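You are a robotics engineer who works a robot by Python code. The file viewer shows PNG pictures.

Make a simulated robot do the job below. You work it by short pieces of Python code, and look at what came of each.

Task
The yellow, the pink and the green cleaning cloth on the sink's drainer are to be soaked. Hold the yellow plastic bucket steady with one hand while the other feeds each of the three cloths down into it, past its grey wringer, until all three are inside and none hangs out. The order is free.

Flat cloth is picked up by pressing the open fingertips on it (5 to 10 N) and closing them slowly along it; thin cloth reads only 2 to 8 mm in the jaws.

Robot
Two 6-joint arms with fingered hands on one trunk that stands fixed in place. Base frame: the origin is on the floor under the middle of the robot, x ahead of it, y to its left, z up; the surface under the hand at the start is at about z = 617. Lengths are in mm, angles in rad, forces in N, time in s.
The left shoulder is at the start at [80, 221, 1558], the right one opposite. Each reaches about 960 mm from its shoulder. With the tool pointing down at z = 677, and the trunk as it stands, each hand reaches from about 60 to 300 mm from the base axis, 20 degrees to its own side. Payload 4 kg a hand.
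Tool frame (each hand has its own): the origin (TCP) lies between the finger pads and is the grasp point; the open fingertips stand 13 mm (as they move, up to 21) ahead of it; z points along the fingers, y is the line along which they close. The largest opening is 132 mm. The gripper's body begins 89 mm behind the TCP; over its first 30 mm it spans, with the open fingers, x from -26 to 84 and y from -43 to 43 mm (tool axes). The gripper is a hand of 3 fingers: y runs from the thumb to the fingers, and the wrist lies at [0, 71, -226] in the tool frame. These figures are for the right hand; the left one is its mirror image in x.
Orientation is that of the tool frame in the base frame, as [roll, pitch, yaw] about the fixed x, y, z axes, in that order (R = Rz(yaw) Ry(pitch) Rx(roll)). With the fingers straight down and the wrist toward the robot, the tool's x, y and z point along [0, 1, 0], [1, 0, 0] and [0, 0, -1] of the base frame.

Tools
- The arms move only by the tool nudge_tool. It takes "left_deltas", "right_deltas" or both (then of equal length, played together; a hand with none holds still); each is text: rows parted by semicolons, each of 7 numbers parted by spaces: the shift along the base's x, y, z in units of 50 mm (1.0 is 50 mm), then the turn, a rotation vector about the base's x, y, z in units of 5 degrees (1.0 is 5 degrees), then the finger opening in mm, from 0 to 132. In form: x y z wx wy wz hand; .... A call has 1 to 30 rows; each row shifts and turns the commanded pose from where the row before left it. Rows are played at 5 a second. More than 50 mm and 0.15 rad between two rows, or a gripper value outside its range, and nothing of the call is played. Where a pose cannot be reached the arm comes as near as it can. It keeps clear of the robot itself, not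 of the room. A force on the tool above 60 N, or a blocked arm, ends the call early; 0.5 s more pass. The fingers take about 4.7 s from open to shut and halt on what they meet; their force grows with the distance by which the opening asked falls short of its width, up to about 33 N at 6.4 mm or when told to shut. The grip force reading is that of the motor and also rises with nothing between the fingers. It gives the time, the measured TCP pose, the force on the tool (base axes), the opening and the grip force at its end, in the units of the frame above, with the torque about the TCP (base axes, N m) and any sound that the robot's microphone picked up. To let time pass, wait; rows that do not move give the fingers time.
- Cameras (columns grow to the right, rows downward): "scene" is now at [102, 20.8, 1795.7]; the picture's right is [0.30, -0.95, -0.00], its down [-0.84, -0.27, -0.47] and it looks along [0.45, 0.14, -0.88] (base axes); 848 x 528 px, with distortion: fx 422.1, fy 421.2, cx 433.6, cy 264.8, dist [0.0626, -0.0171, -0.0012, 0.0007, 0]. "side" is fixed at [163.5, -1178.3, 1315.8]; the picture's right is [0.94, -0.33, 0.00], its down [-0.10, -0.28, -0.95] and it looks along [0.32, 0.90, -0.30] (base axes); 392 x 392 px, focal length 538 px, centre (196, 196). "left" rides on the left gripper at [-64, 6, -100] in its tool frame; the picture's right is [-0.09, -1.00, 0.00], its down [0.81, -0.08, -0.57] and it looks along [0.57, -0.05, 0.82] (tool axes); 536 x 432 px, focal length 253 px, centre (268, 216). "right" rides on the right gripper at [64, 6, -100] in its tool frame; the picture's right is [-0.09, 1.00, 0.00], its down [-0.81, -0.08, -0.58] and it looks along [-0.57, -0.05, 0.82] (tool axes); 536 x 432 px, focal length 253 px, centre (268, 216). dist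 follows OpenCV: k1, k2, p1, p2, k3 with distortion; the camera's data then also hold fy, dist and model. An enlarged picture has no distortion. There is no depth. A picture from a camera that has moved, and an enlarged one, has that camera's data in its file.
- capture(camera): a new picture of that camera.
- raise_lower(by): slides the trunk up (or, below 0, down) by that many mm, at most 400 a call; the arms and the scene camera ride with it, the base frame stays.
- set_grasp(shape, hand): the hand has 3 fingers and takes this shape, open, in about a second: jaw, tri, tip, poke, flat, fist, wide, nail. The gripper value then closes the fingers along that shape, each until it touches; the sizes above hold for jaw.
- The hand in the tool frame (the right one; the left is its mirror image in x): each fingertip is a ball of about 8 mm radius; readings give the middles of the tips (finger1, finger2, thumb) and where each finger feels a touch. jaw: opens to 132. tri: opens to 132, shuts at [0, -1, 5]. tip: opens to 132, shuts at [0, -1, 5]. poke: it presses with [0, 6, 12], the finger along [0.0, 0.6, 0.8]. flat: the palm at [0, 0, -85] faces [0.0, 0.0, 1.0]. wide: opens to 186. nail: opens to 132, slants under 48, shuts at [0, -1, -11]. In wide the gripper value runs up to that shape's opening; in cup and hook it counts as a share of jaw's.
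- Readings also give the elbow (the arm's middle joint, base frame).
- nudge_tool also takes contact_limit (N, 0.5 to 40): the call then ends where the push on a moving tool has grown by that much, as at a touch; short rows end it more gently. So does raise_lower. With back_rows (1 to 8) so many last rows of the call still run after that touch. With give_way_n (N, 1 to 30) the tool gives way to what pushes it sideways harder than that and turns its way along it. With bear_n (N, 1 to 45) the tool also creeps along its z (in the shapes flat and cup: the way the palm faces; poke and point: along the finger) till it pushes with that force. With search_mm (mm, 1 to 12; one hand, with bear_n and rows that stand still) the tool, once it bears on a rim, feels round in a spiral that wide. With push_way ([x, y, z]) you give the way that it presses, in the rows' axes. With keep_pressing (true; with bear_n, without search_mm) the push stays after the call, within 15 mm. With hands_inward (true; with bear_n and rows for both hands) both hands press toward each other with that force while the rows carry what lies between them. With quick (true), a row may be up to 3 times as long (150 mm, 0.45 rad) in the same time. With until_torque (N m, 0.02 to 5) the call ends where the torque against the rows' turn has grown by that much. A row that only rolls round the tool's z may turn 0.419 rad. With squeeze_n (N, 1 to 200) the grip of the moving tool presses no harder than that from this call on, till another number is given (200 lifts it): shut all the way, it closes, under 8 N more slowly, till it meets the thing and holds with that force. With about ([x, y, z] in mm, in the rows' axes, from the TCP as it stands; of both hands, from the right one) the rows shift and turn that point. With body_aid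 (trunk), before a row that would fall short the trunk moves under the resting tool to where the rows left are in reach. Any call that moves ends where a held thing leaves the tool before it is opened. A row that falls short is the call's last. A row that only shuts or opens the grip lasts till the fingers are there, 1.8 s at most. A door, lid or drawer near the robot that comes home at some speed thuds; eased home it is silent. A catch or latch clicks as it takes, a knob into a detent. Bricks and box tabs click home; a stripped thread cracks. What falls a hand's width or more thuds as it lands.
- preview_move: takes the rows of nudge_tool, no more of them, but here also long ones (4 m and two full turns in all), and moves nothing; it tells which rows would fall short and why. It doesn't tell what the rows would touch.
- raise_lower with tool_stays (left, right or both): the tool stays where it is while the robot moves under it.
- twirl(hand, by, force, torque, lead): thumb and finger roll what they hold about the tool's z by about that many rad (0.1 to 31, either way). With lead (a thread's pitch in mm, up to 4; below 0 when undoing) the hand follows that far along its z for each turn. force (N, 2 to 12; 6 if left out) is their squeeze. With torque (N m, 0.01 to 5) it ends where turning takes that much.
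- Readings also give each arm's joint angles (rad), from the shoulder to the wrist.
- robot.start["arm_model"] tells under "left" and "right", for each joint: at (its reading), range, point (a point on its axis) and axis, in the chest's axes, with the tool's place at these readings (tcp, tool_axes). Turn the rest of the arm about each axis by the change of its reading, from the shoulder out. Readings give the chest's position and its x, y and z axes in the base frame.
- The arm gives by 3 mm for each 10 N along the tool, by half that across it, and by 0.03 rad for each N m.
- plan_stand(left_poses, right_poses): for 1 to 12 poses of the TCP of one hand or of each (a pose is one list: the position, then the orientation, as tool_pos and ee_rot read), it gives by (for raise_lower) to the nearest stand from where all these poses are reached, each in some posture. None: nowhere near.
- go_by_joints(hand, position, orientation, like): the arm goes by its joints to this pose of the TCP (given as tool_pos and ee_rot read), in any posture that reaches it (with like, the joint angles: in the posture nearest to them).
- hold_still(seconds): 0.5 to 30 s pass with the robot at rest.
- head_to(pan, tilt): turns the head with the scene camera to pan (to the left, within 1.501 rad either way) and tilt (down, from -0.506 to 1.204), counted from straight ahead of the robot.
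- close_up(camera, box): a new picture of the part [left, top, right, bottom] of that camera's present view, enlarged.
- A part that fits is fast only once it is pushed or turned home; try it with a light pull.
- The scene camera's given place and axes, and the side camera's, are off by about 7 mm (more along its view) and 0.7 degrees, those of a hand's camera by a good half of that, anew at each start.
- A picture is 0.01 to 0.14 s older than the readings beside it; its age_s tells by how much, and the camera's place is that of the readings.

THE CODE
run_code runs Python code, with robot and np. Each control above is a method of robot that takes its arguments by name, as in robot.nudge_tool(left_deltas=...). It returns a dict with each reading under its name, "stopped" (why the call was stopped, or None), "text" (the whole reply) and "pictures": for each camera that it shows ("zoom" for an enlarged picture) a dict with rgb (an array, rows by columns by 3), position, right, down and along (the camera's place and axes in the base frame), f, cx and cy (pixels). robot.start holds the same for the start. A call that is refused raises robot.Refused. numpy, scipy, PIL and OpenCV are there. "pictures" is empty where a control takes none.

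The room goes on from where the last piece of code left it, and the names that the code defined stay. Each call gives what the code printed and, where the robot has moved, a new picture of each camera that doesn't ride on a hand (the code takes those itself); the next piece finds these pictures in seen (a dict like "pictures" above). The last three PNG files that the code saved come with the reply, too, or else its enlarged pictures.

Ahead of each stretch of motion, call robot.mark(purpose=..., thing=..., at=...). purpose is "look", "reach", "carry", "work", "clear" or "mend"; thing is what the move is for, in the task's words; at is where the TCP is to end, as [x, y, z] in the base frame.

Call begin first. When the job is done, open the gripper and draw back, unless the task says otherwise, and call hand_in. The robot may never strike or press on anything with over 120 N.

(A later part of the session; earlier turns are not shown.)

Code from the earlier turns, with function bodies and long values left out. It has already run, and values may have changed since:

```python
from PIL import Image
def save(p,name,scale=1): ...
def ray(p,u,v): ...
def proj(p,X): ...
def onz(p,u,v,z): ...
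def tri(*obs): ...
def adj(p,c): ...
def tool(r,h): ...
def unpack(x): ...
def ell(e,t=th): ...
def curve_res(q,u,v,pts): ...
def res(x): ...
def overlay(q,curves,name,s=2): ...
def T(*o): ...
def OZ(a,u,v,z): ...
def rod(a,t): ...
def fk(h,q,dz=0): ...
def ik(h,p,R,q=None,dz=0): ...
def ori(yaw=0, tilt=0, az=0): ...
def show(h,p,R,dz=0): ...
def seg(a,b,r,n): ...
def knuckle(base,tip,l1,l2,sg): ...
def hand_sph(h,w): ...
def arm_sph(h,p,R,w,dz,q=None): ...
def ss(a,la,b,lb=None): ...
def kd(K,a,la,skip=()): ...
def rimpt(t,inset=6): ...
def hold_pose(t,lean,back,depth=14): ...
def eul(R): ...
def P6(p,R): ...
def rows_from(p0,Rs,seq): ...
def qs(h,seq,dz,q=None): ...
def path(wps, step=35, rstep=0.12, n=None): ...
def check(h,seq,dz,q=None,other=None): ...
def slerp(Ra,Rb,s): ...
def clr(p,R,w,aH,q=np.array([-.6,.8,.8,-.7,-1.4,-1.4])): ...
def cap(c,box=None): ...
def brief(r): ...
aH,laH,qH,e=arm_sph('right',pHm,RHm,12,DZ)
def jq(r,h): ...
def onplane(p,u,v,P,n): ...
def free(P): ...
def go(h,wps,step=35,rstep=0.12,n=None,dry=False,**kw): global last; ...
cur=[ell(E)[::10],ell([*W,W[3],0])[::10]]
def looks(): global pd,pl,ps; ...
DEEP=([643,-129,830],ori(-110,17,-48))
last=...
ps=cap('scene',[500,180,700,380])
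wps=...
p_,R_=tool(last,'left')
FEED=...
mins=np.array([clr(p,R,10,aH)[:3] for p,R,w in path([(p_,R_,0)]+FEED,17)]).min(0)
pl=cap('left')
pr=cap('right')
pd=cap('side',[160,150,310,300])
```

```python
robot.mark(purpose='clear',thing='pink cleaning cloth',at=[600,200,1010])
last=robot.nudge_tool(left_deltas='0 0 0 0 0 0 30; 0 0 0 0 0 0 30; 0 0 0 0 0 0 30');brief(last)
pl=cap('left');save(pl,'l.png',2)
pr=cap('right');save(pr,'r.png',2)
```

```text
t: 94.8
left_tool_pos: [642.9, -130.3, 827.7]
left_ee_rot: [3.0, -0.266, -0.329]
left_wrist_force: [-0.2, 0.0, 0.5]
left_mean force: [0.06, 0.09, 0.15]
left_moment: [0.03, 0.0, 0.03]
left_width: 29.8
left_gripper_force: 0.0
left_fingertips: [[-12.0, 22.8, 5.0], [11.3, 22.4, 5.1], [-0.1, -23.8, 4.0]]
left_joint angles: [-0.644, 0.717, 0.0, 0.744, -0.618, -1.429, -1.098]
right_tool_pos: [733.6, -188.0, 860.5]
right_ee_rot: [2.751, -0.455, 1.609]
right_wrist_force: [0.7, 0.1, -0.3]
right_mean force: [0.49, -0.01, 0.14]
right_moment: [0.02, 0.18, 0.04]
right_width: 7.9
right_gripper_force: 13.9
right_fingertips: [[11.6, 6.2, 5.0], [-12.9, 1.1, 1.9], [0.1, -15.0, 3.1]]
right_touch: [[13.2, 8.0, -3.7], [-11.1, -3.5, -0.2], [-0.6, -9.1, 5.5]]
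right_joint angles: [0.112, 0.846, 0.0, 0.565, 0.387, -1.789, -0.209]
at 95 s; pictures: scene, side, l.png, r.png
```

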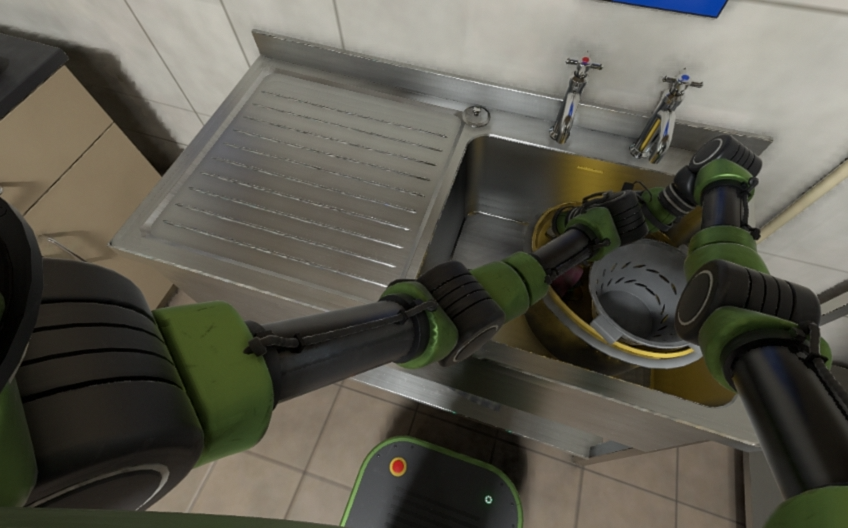

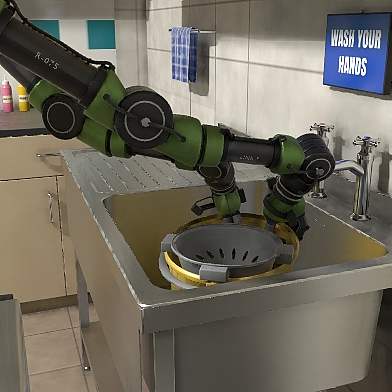

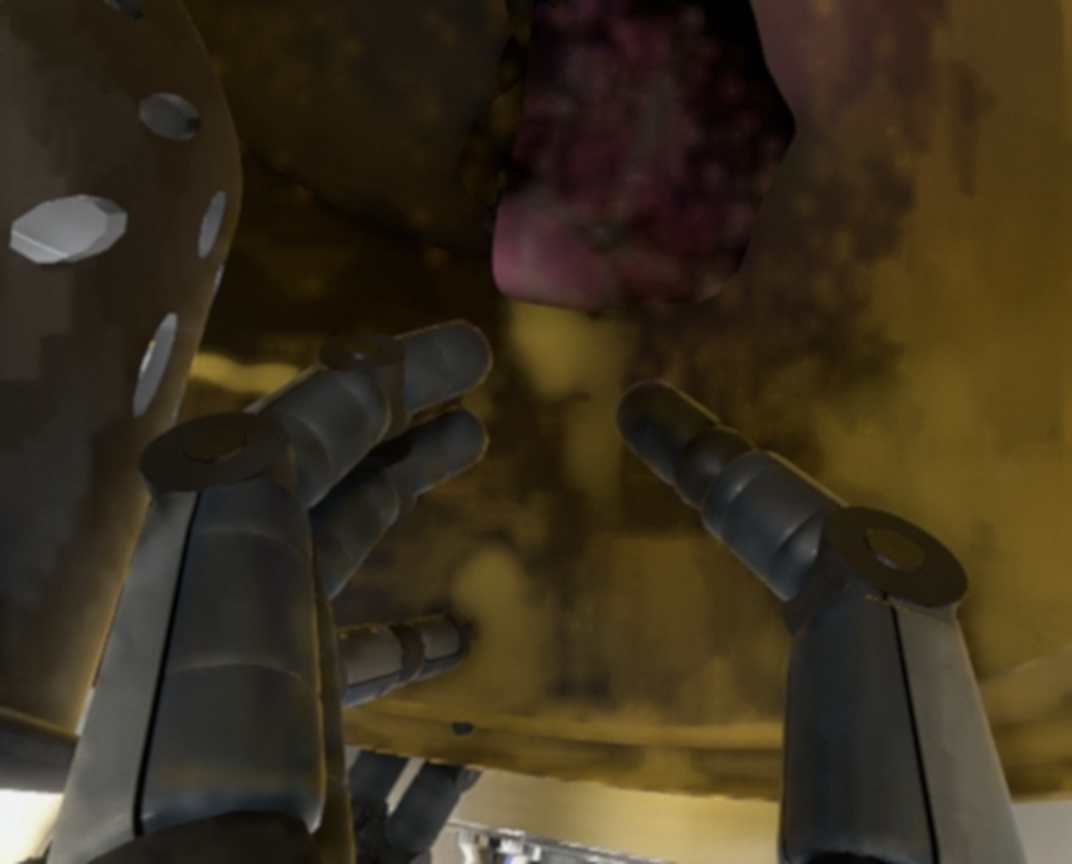

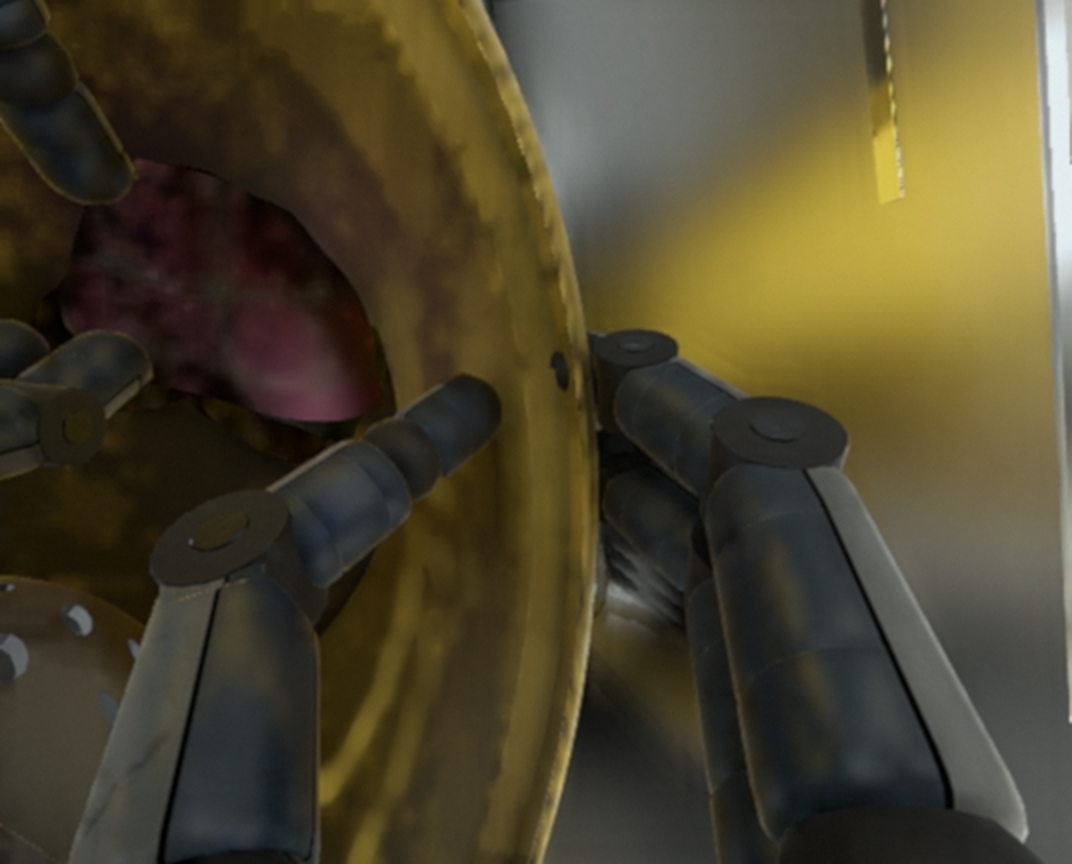

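```python
OUT=[([646,-115,868],ori(-107,16,-45),30),([641,-104,915],ori(-107,15,-45),30),([636,-60,958],ori(-107,14,-35),42)]
r=go('left',OUT+[([600,200,1010],ori(-107,12,-15),100)],step=28)
ps=cap('scene',[500,180,700,380]);overlay(ps,cur,'s.png',2)
_,RA=hold_pose(-56,27,25,15);_,RB=hold_pose(-56,27,36,15)
RC=rod([0,0,1],np.radians(-5))@hold_pose(-56,27,50,15)[1]
RD=rod([0,0,1],np.radians(-15))@hold_pose(-56,27,70,15)[1]
wR=[([731,-188,895],RA,36),([712,-188,929],RB,36),([695,-205,985],RC,45),([665,-290,1060],RD,80)]
go('right',wR,step=22,dry=True)
```

```text
t: 99.2
left_tool_pos: [600.5, 200.7, 1011.5]
left_ee_rot: [-3.139, -0.204, -0.296]
left_wrist_force: [0.3, -0.3, -0.2]
left_moment: [-0.01, 0.0, 0.03]
left_width: 102.2
left_gripper_force: 0.0
left_fingertips: [[-12.1, 58.1, 4.4], [12.2, 57.0, 5.7], [0.0, -58.6, 5.3]]
left_joint angles: [-0.166, 0.358, 0.0, 1.888, -0.702, -1.855, -1.965]
right_tool_pos: [733.5, -187.5, 860.5]
right_ee_rot: [2.752, -0.453, 1.61]
right_wrist_force: [0.2, -0.1, 0.7]
right_moment: [0.0, 0.16, 0.05]
right_width: 7.9
right_gripper_force: 14.4
right_fingertips: [[11.6, 6.2, 5.0], [-12.9, 1.1, 1.9], [0.1, -15.0, 3.1]]
right_touch: [[13.1, 7.4, -3.6], [-10.4, -3.8, 0.1], [-0.6, -8.7, 4.3]]
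right_joint angles: [0.112, 0.846, 0.0, 0.562, 0.387, -1.787, -0.211]
every row is in reach
right fingertips at the last pose, as now bent (base frame): [[671.0, -279.0, 1066.0], [668.0, -302.0, 1059.0], [663.0, -288.0, 1045.0]]
[ 733 -188  868] 36 [0.11, 0.85, 0.57, 0.38, -1.79, -0.21] 0 wr 8 thumb |tap 45 fing |b 8 tip |s 69 fing
[ 733 -188  882] 36 [0.11, 0.78, 0.74, 0.39, -1.85, -0.17] 0 wr 9 thumb |tap 37 fing |b 9 tip |s 74 fing
[ 729 -188  902] 36 [0.1, 0.69, 0.97, 0.39, -1.91, -0.15] 0 wr 7 thumb |tap 27 fing |b 19 tip |s 83 fing
[ 717 -188  920] 36 [0.11, 0.57, 1.21, 0.39, -1.92, -0.14] 0 wr 6 thumb |tap 31 fing |b 35 tip |s 97 tip
[ 708 -189  939] 36 [0.11, 0.49, 1.39, 0.38, -1.91, -0.14] 0 wr 18 thumb |tap 42 fing |b 50 tip |s 109 elbow
[ 702 -194  959] 39 [0.11, 0.43, 1.52, 0.37, -1.9, -0.12] 0 wr 30 thumb |tap 46 fing |b 64 tip |s 103 elbow
[ 697 -202  978] 43 [0.12, 0.38, 1.63, 0.36, -1.87, -0.1] 0 wr 42 thumb |tap 48 tip |b 79 tip |s 98 elbow
[ 691 -211  996] 48 [0.13, 0.33, 1.73, 0.35, -1.84, -0.1] 0 wr 54 thumb |tap 54 tip |b 92 tip |s 96 elbow
[ 685 -224 1012] 53 [0.14, 0.29, 1.82, 0.33, -1.81, -0.1] 0 wr 66 thumb |tap 67 tip |b 104 tip |s 95 elbow
[ 680 -238 1027] 59 [0.16, 0.25, 1.88, 0.31, -1.77, -0.1] 0 wr 76 tip |tap 82 tip |b 113 tip |s 97 elbow
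[ 674 -254 1040] 66 [0.19, 0.23, 1.94, 0.3, -1.74, -0.11] 0 wr 84 tip |tap 99 tip |b 119 tip |s 99 elbow
[ 670 -272 1051] 73 [0.21, 0.2, 1.98, 0.29, -1.71, -0.12] 0 wr 91 tip |tap 117 tip |b 123 tip |s 100 elbow
[ 667 -284 1057] 78 [0.23, 0.19, 2.0, 0.29, -1.69, -0.13] 0 wr 95 tip |tap 127 tip |b 125 tip |s 101 elbow
[ 665 -290 1060] 80 [0.25, 0.18, 2.01, 0.28, -1.68, -0.14] 0 wr 97 tip |tap 131 tip |b 126 tip |s 101 elbow
at 99 s; pictures: scene, side, s.png
```

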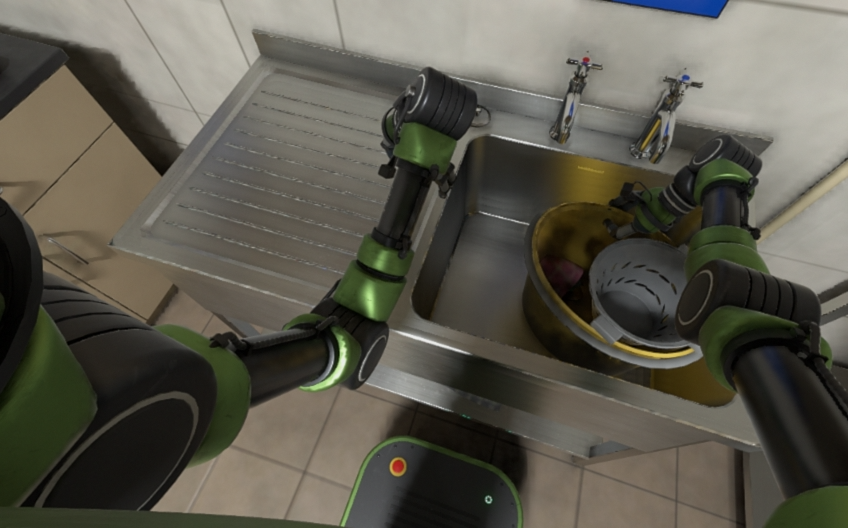

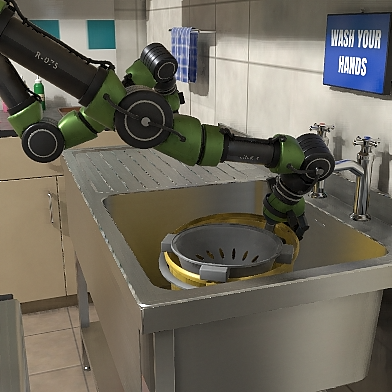

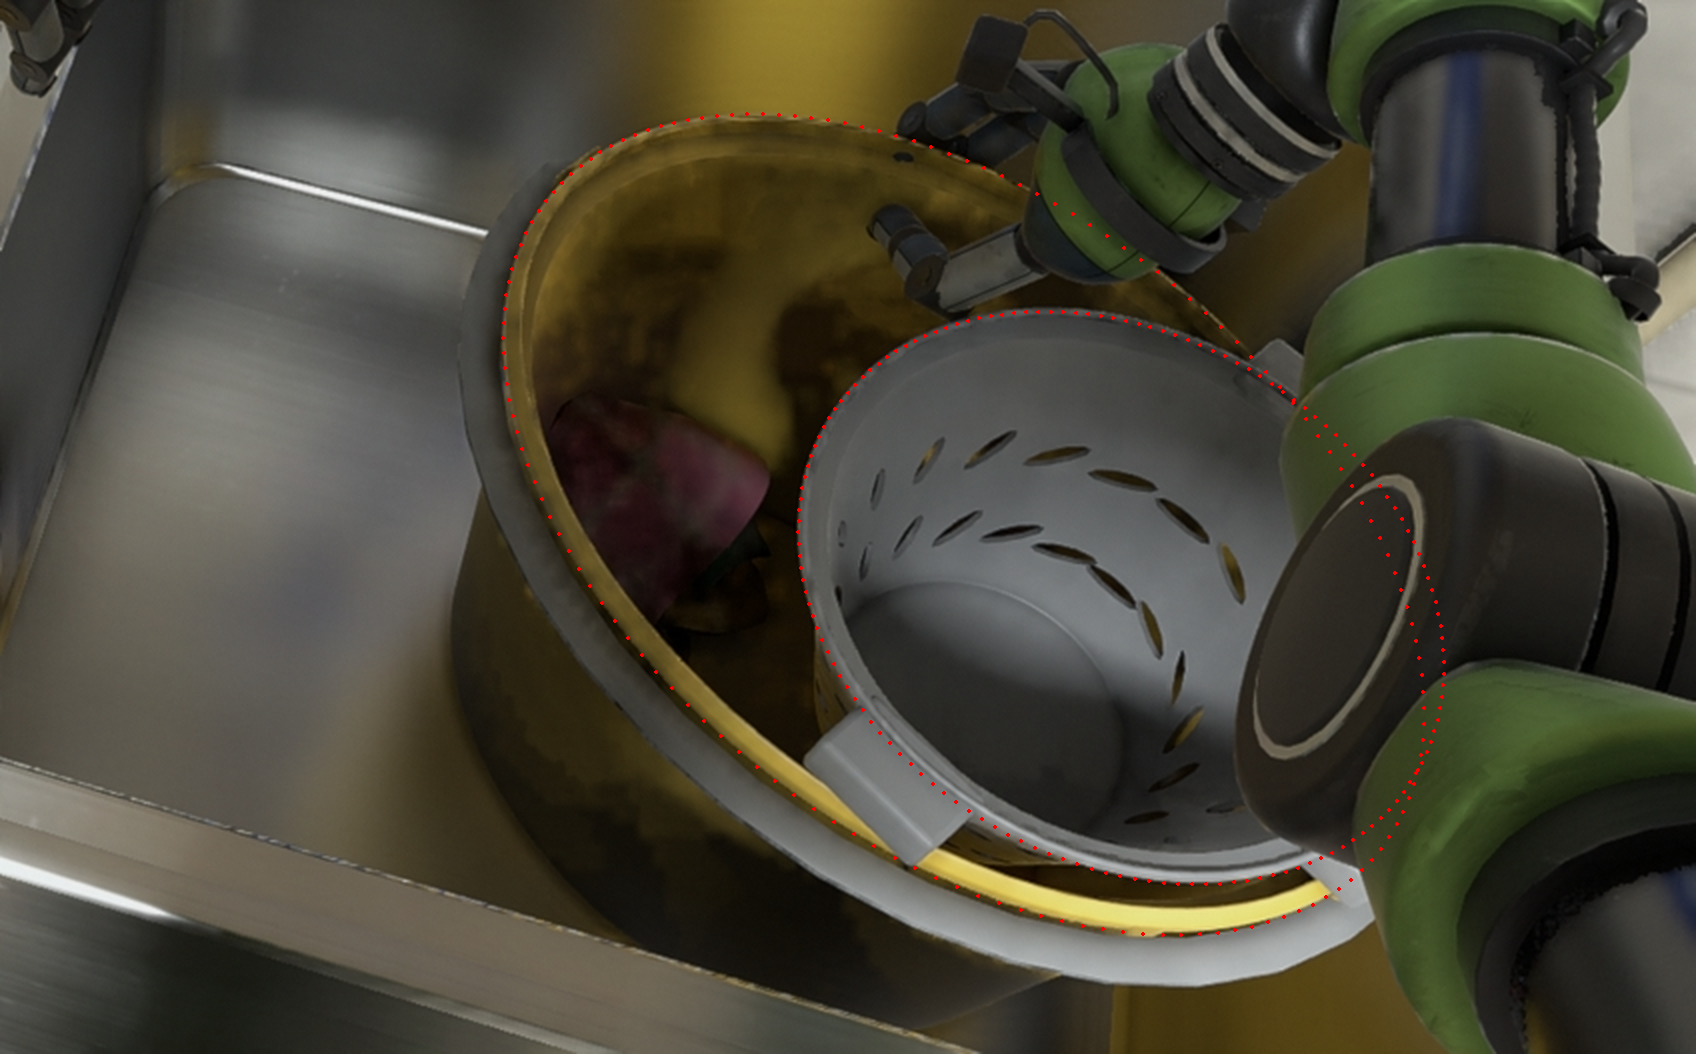

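```python
robot.mark(purpose='clear',thing='yellow plastic bucket',at=[665,-290,1060])
last=robot.nudge_tool(right_deltas='0 0 0 0 0 0 36');brief(last)
_,RB=hold_pose(-56,27,35,15)
wR=[([734,-186,895],RA,36),([715,-185,931],RB,36),([695,-205,985],RC,45),([665,-290,1060],RD,80)]
if last['right_width']>30: r=go('right',wR,step=18)
ps=cap('scene',[490,170,750,400]);overlay(ps,cur,'s.png',2)
pd=cap('side',[150,110,390,320]);overlay(pd,cur,'d.png',2)
pz=cap('scene',[525,240,605,320]);im=(255*(pz['rgb']/255.)**0.5).astype(np.uint8);Image.fromarray(im).save('z.png')
```

```text
t: 101.1
left_tool_pos: [600.3, 201.1, 1011.6]
left_ee_rot: [-3.139, -0.204, -0.294]
left_wrist_force: [-0.3, 0.4, -0.1]
left_mean force: [0.05, 0.06, -0.13]
left_moment: [0.03, 0.0, 0.0]
left_width: 102.2
left_gripper_force: 0.0
left_fingertips: [[-12.1, 58.1, 4.4], [12.2, 57.0, 5.7], [0.0, -58.6, 5.3]]
left_joint angles: [-0.166, 0.358, 0.0, 1.888, -0.702, -1.854, -1.965]
right_tool_pos: [733.6, -187.5, 861.0]
right_ee_rot: [2.745, -0.455, 1.613]
right_wrist_force: [0.1, -0.5, -0.7]
right_mean force: [0.29, -0.13, -0.38]
right_moment: [-0.01, 0.0, -0.04]
right_width: 36.3
right_gripper_force: 0.0
right_fingertips: [[11.9, 25.8, 4.7], [-11.6, 25.2, 5.5], [0.1, -26.1, 4.2]]
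right_joint angles: [0.112, 0.841, 0.0, 0.571, 0.387, -1.789, -0.211]
t: 105.7
left_tool_pos: [600.3, 201.1, 1011.6]
left_ee_rot: [-3.139, -0.204, -0.296]
left_wrist_force: [0.7, -0.2, -0.7]
left_moment: [-0.02, 0.0, 0.0]
left_width: 102.2
left_gripper_force: 0.1
left_fingertips: [[-12.1, 58.1, 4.4], [12.2, 57.0, 5.7], [0.0, -58.6, 5.3]]
left_joint angles: [-0.166, 0.36, 0.0, 1.885, -0.702, -1.852, -1.965]
right_tool_pos: [663.1, -289.8, 1059.1]
right_ee_rot: [1.88, -0.157, 1.615]
right_wrist_force: [-0.3, -0.1, -0.4]
right_moment: [0.0, -0.01, 0.03]
right_width: 78.9
right_gripper_force: 0.1
right_fingertips: [[12.2, 47.8, 5.5], [-12.4, 46.3, 5.6], [0.3, -49.3, 4.0]]
right_joint angles: [0.246, 0.171, 0.0, 2.026, 0.284, -1.676, -0.138]
at 106 s; pictures: scene, side, s.png, d.png, z.png
```

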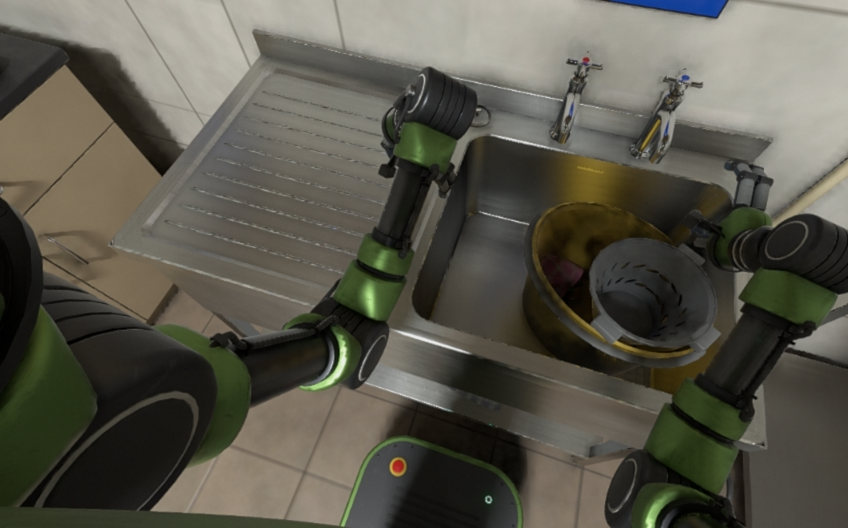

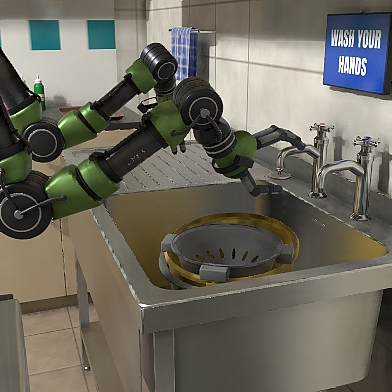

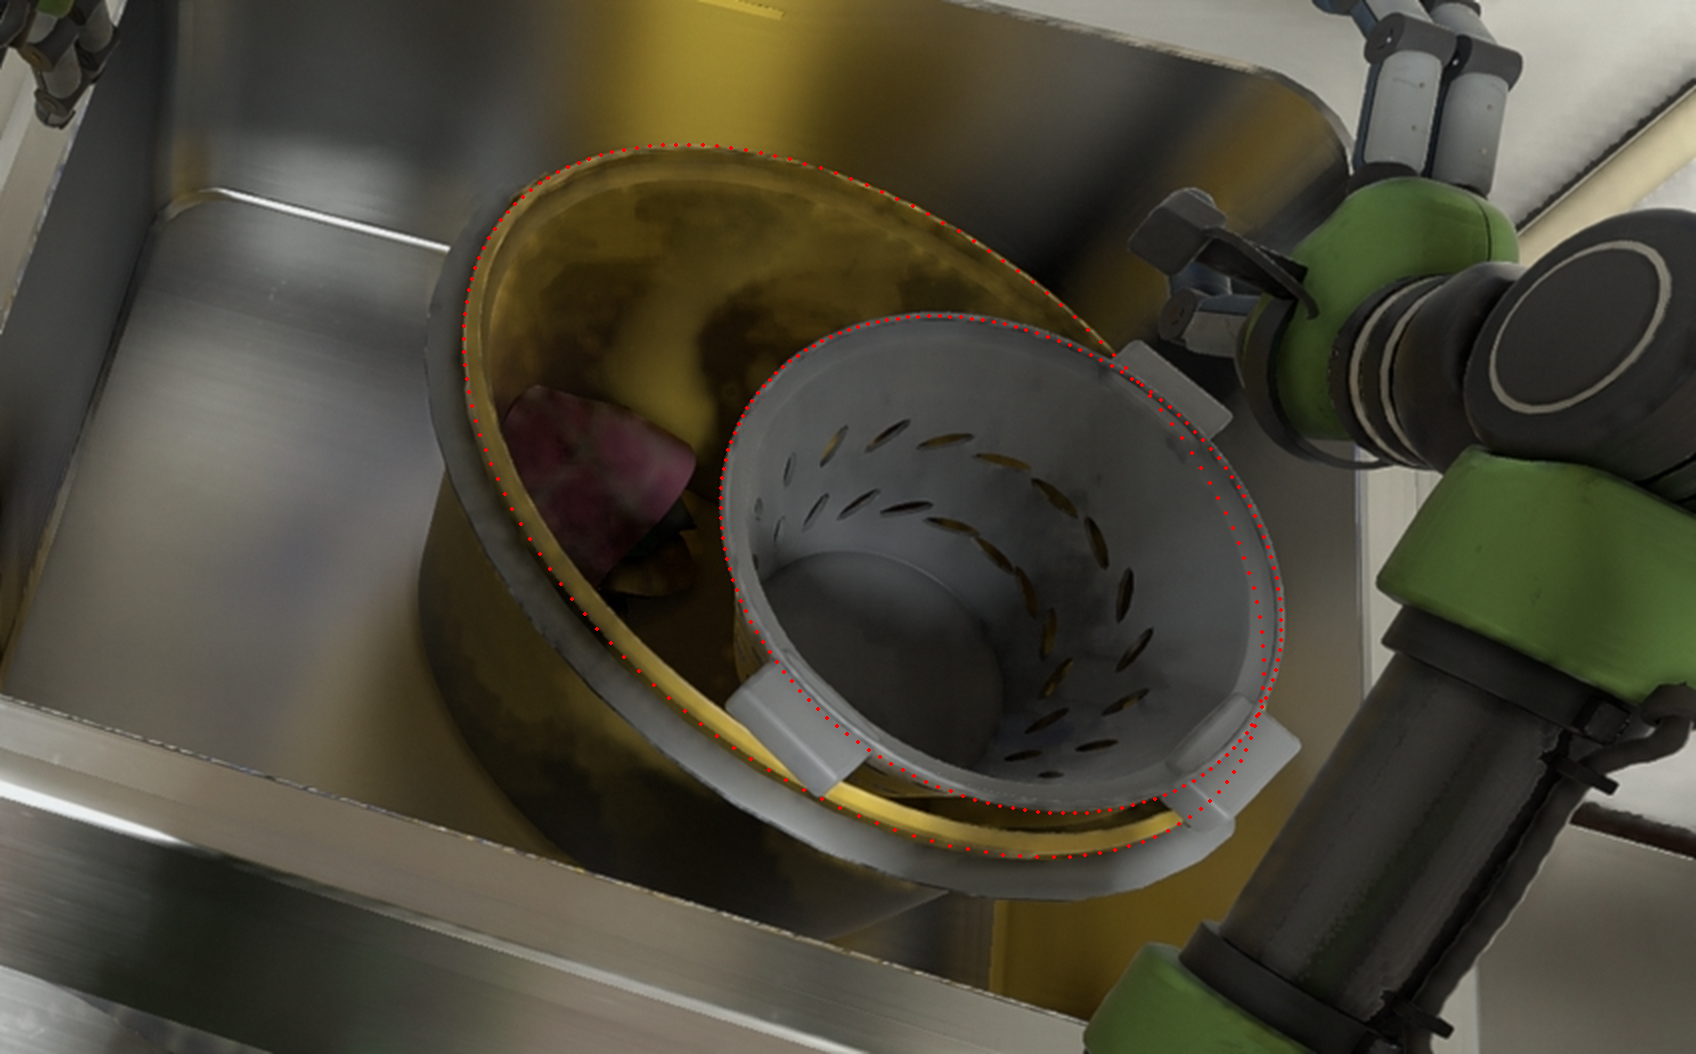

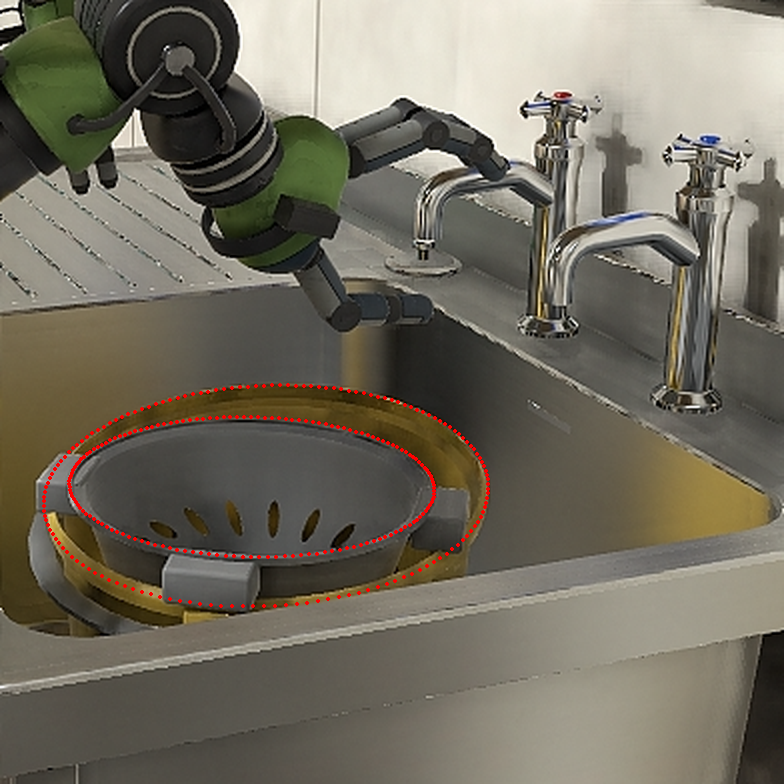

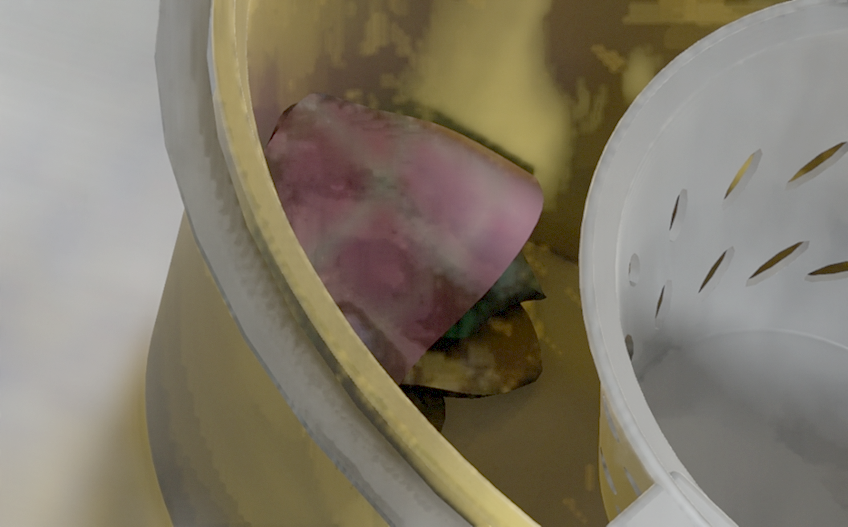

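Request:
hand_in()

```text
Handed in.
```

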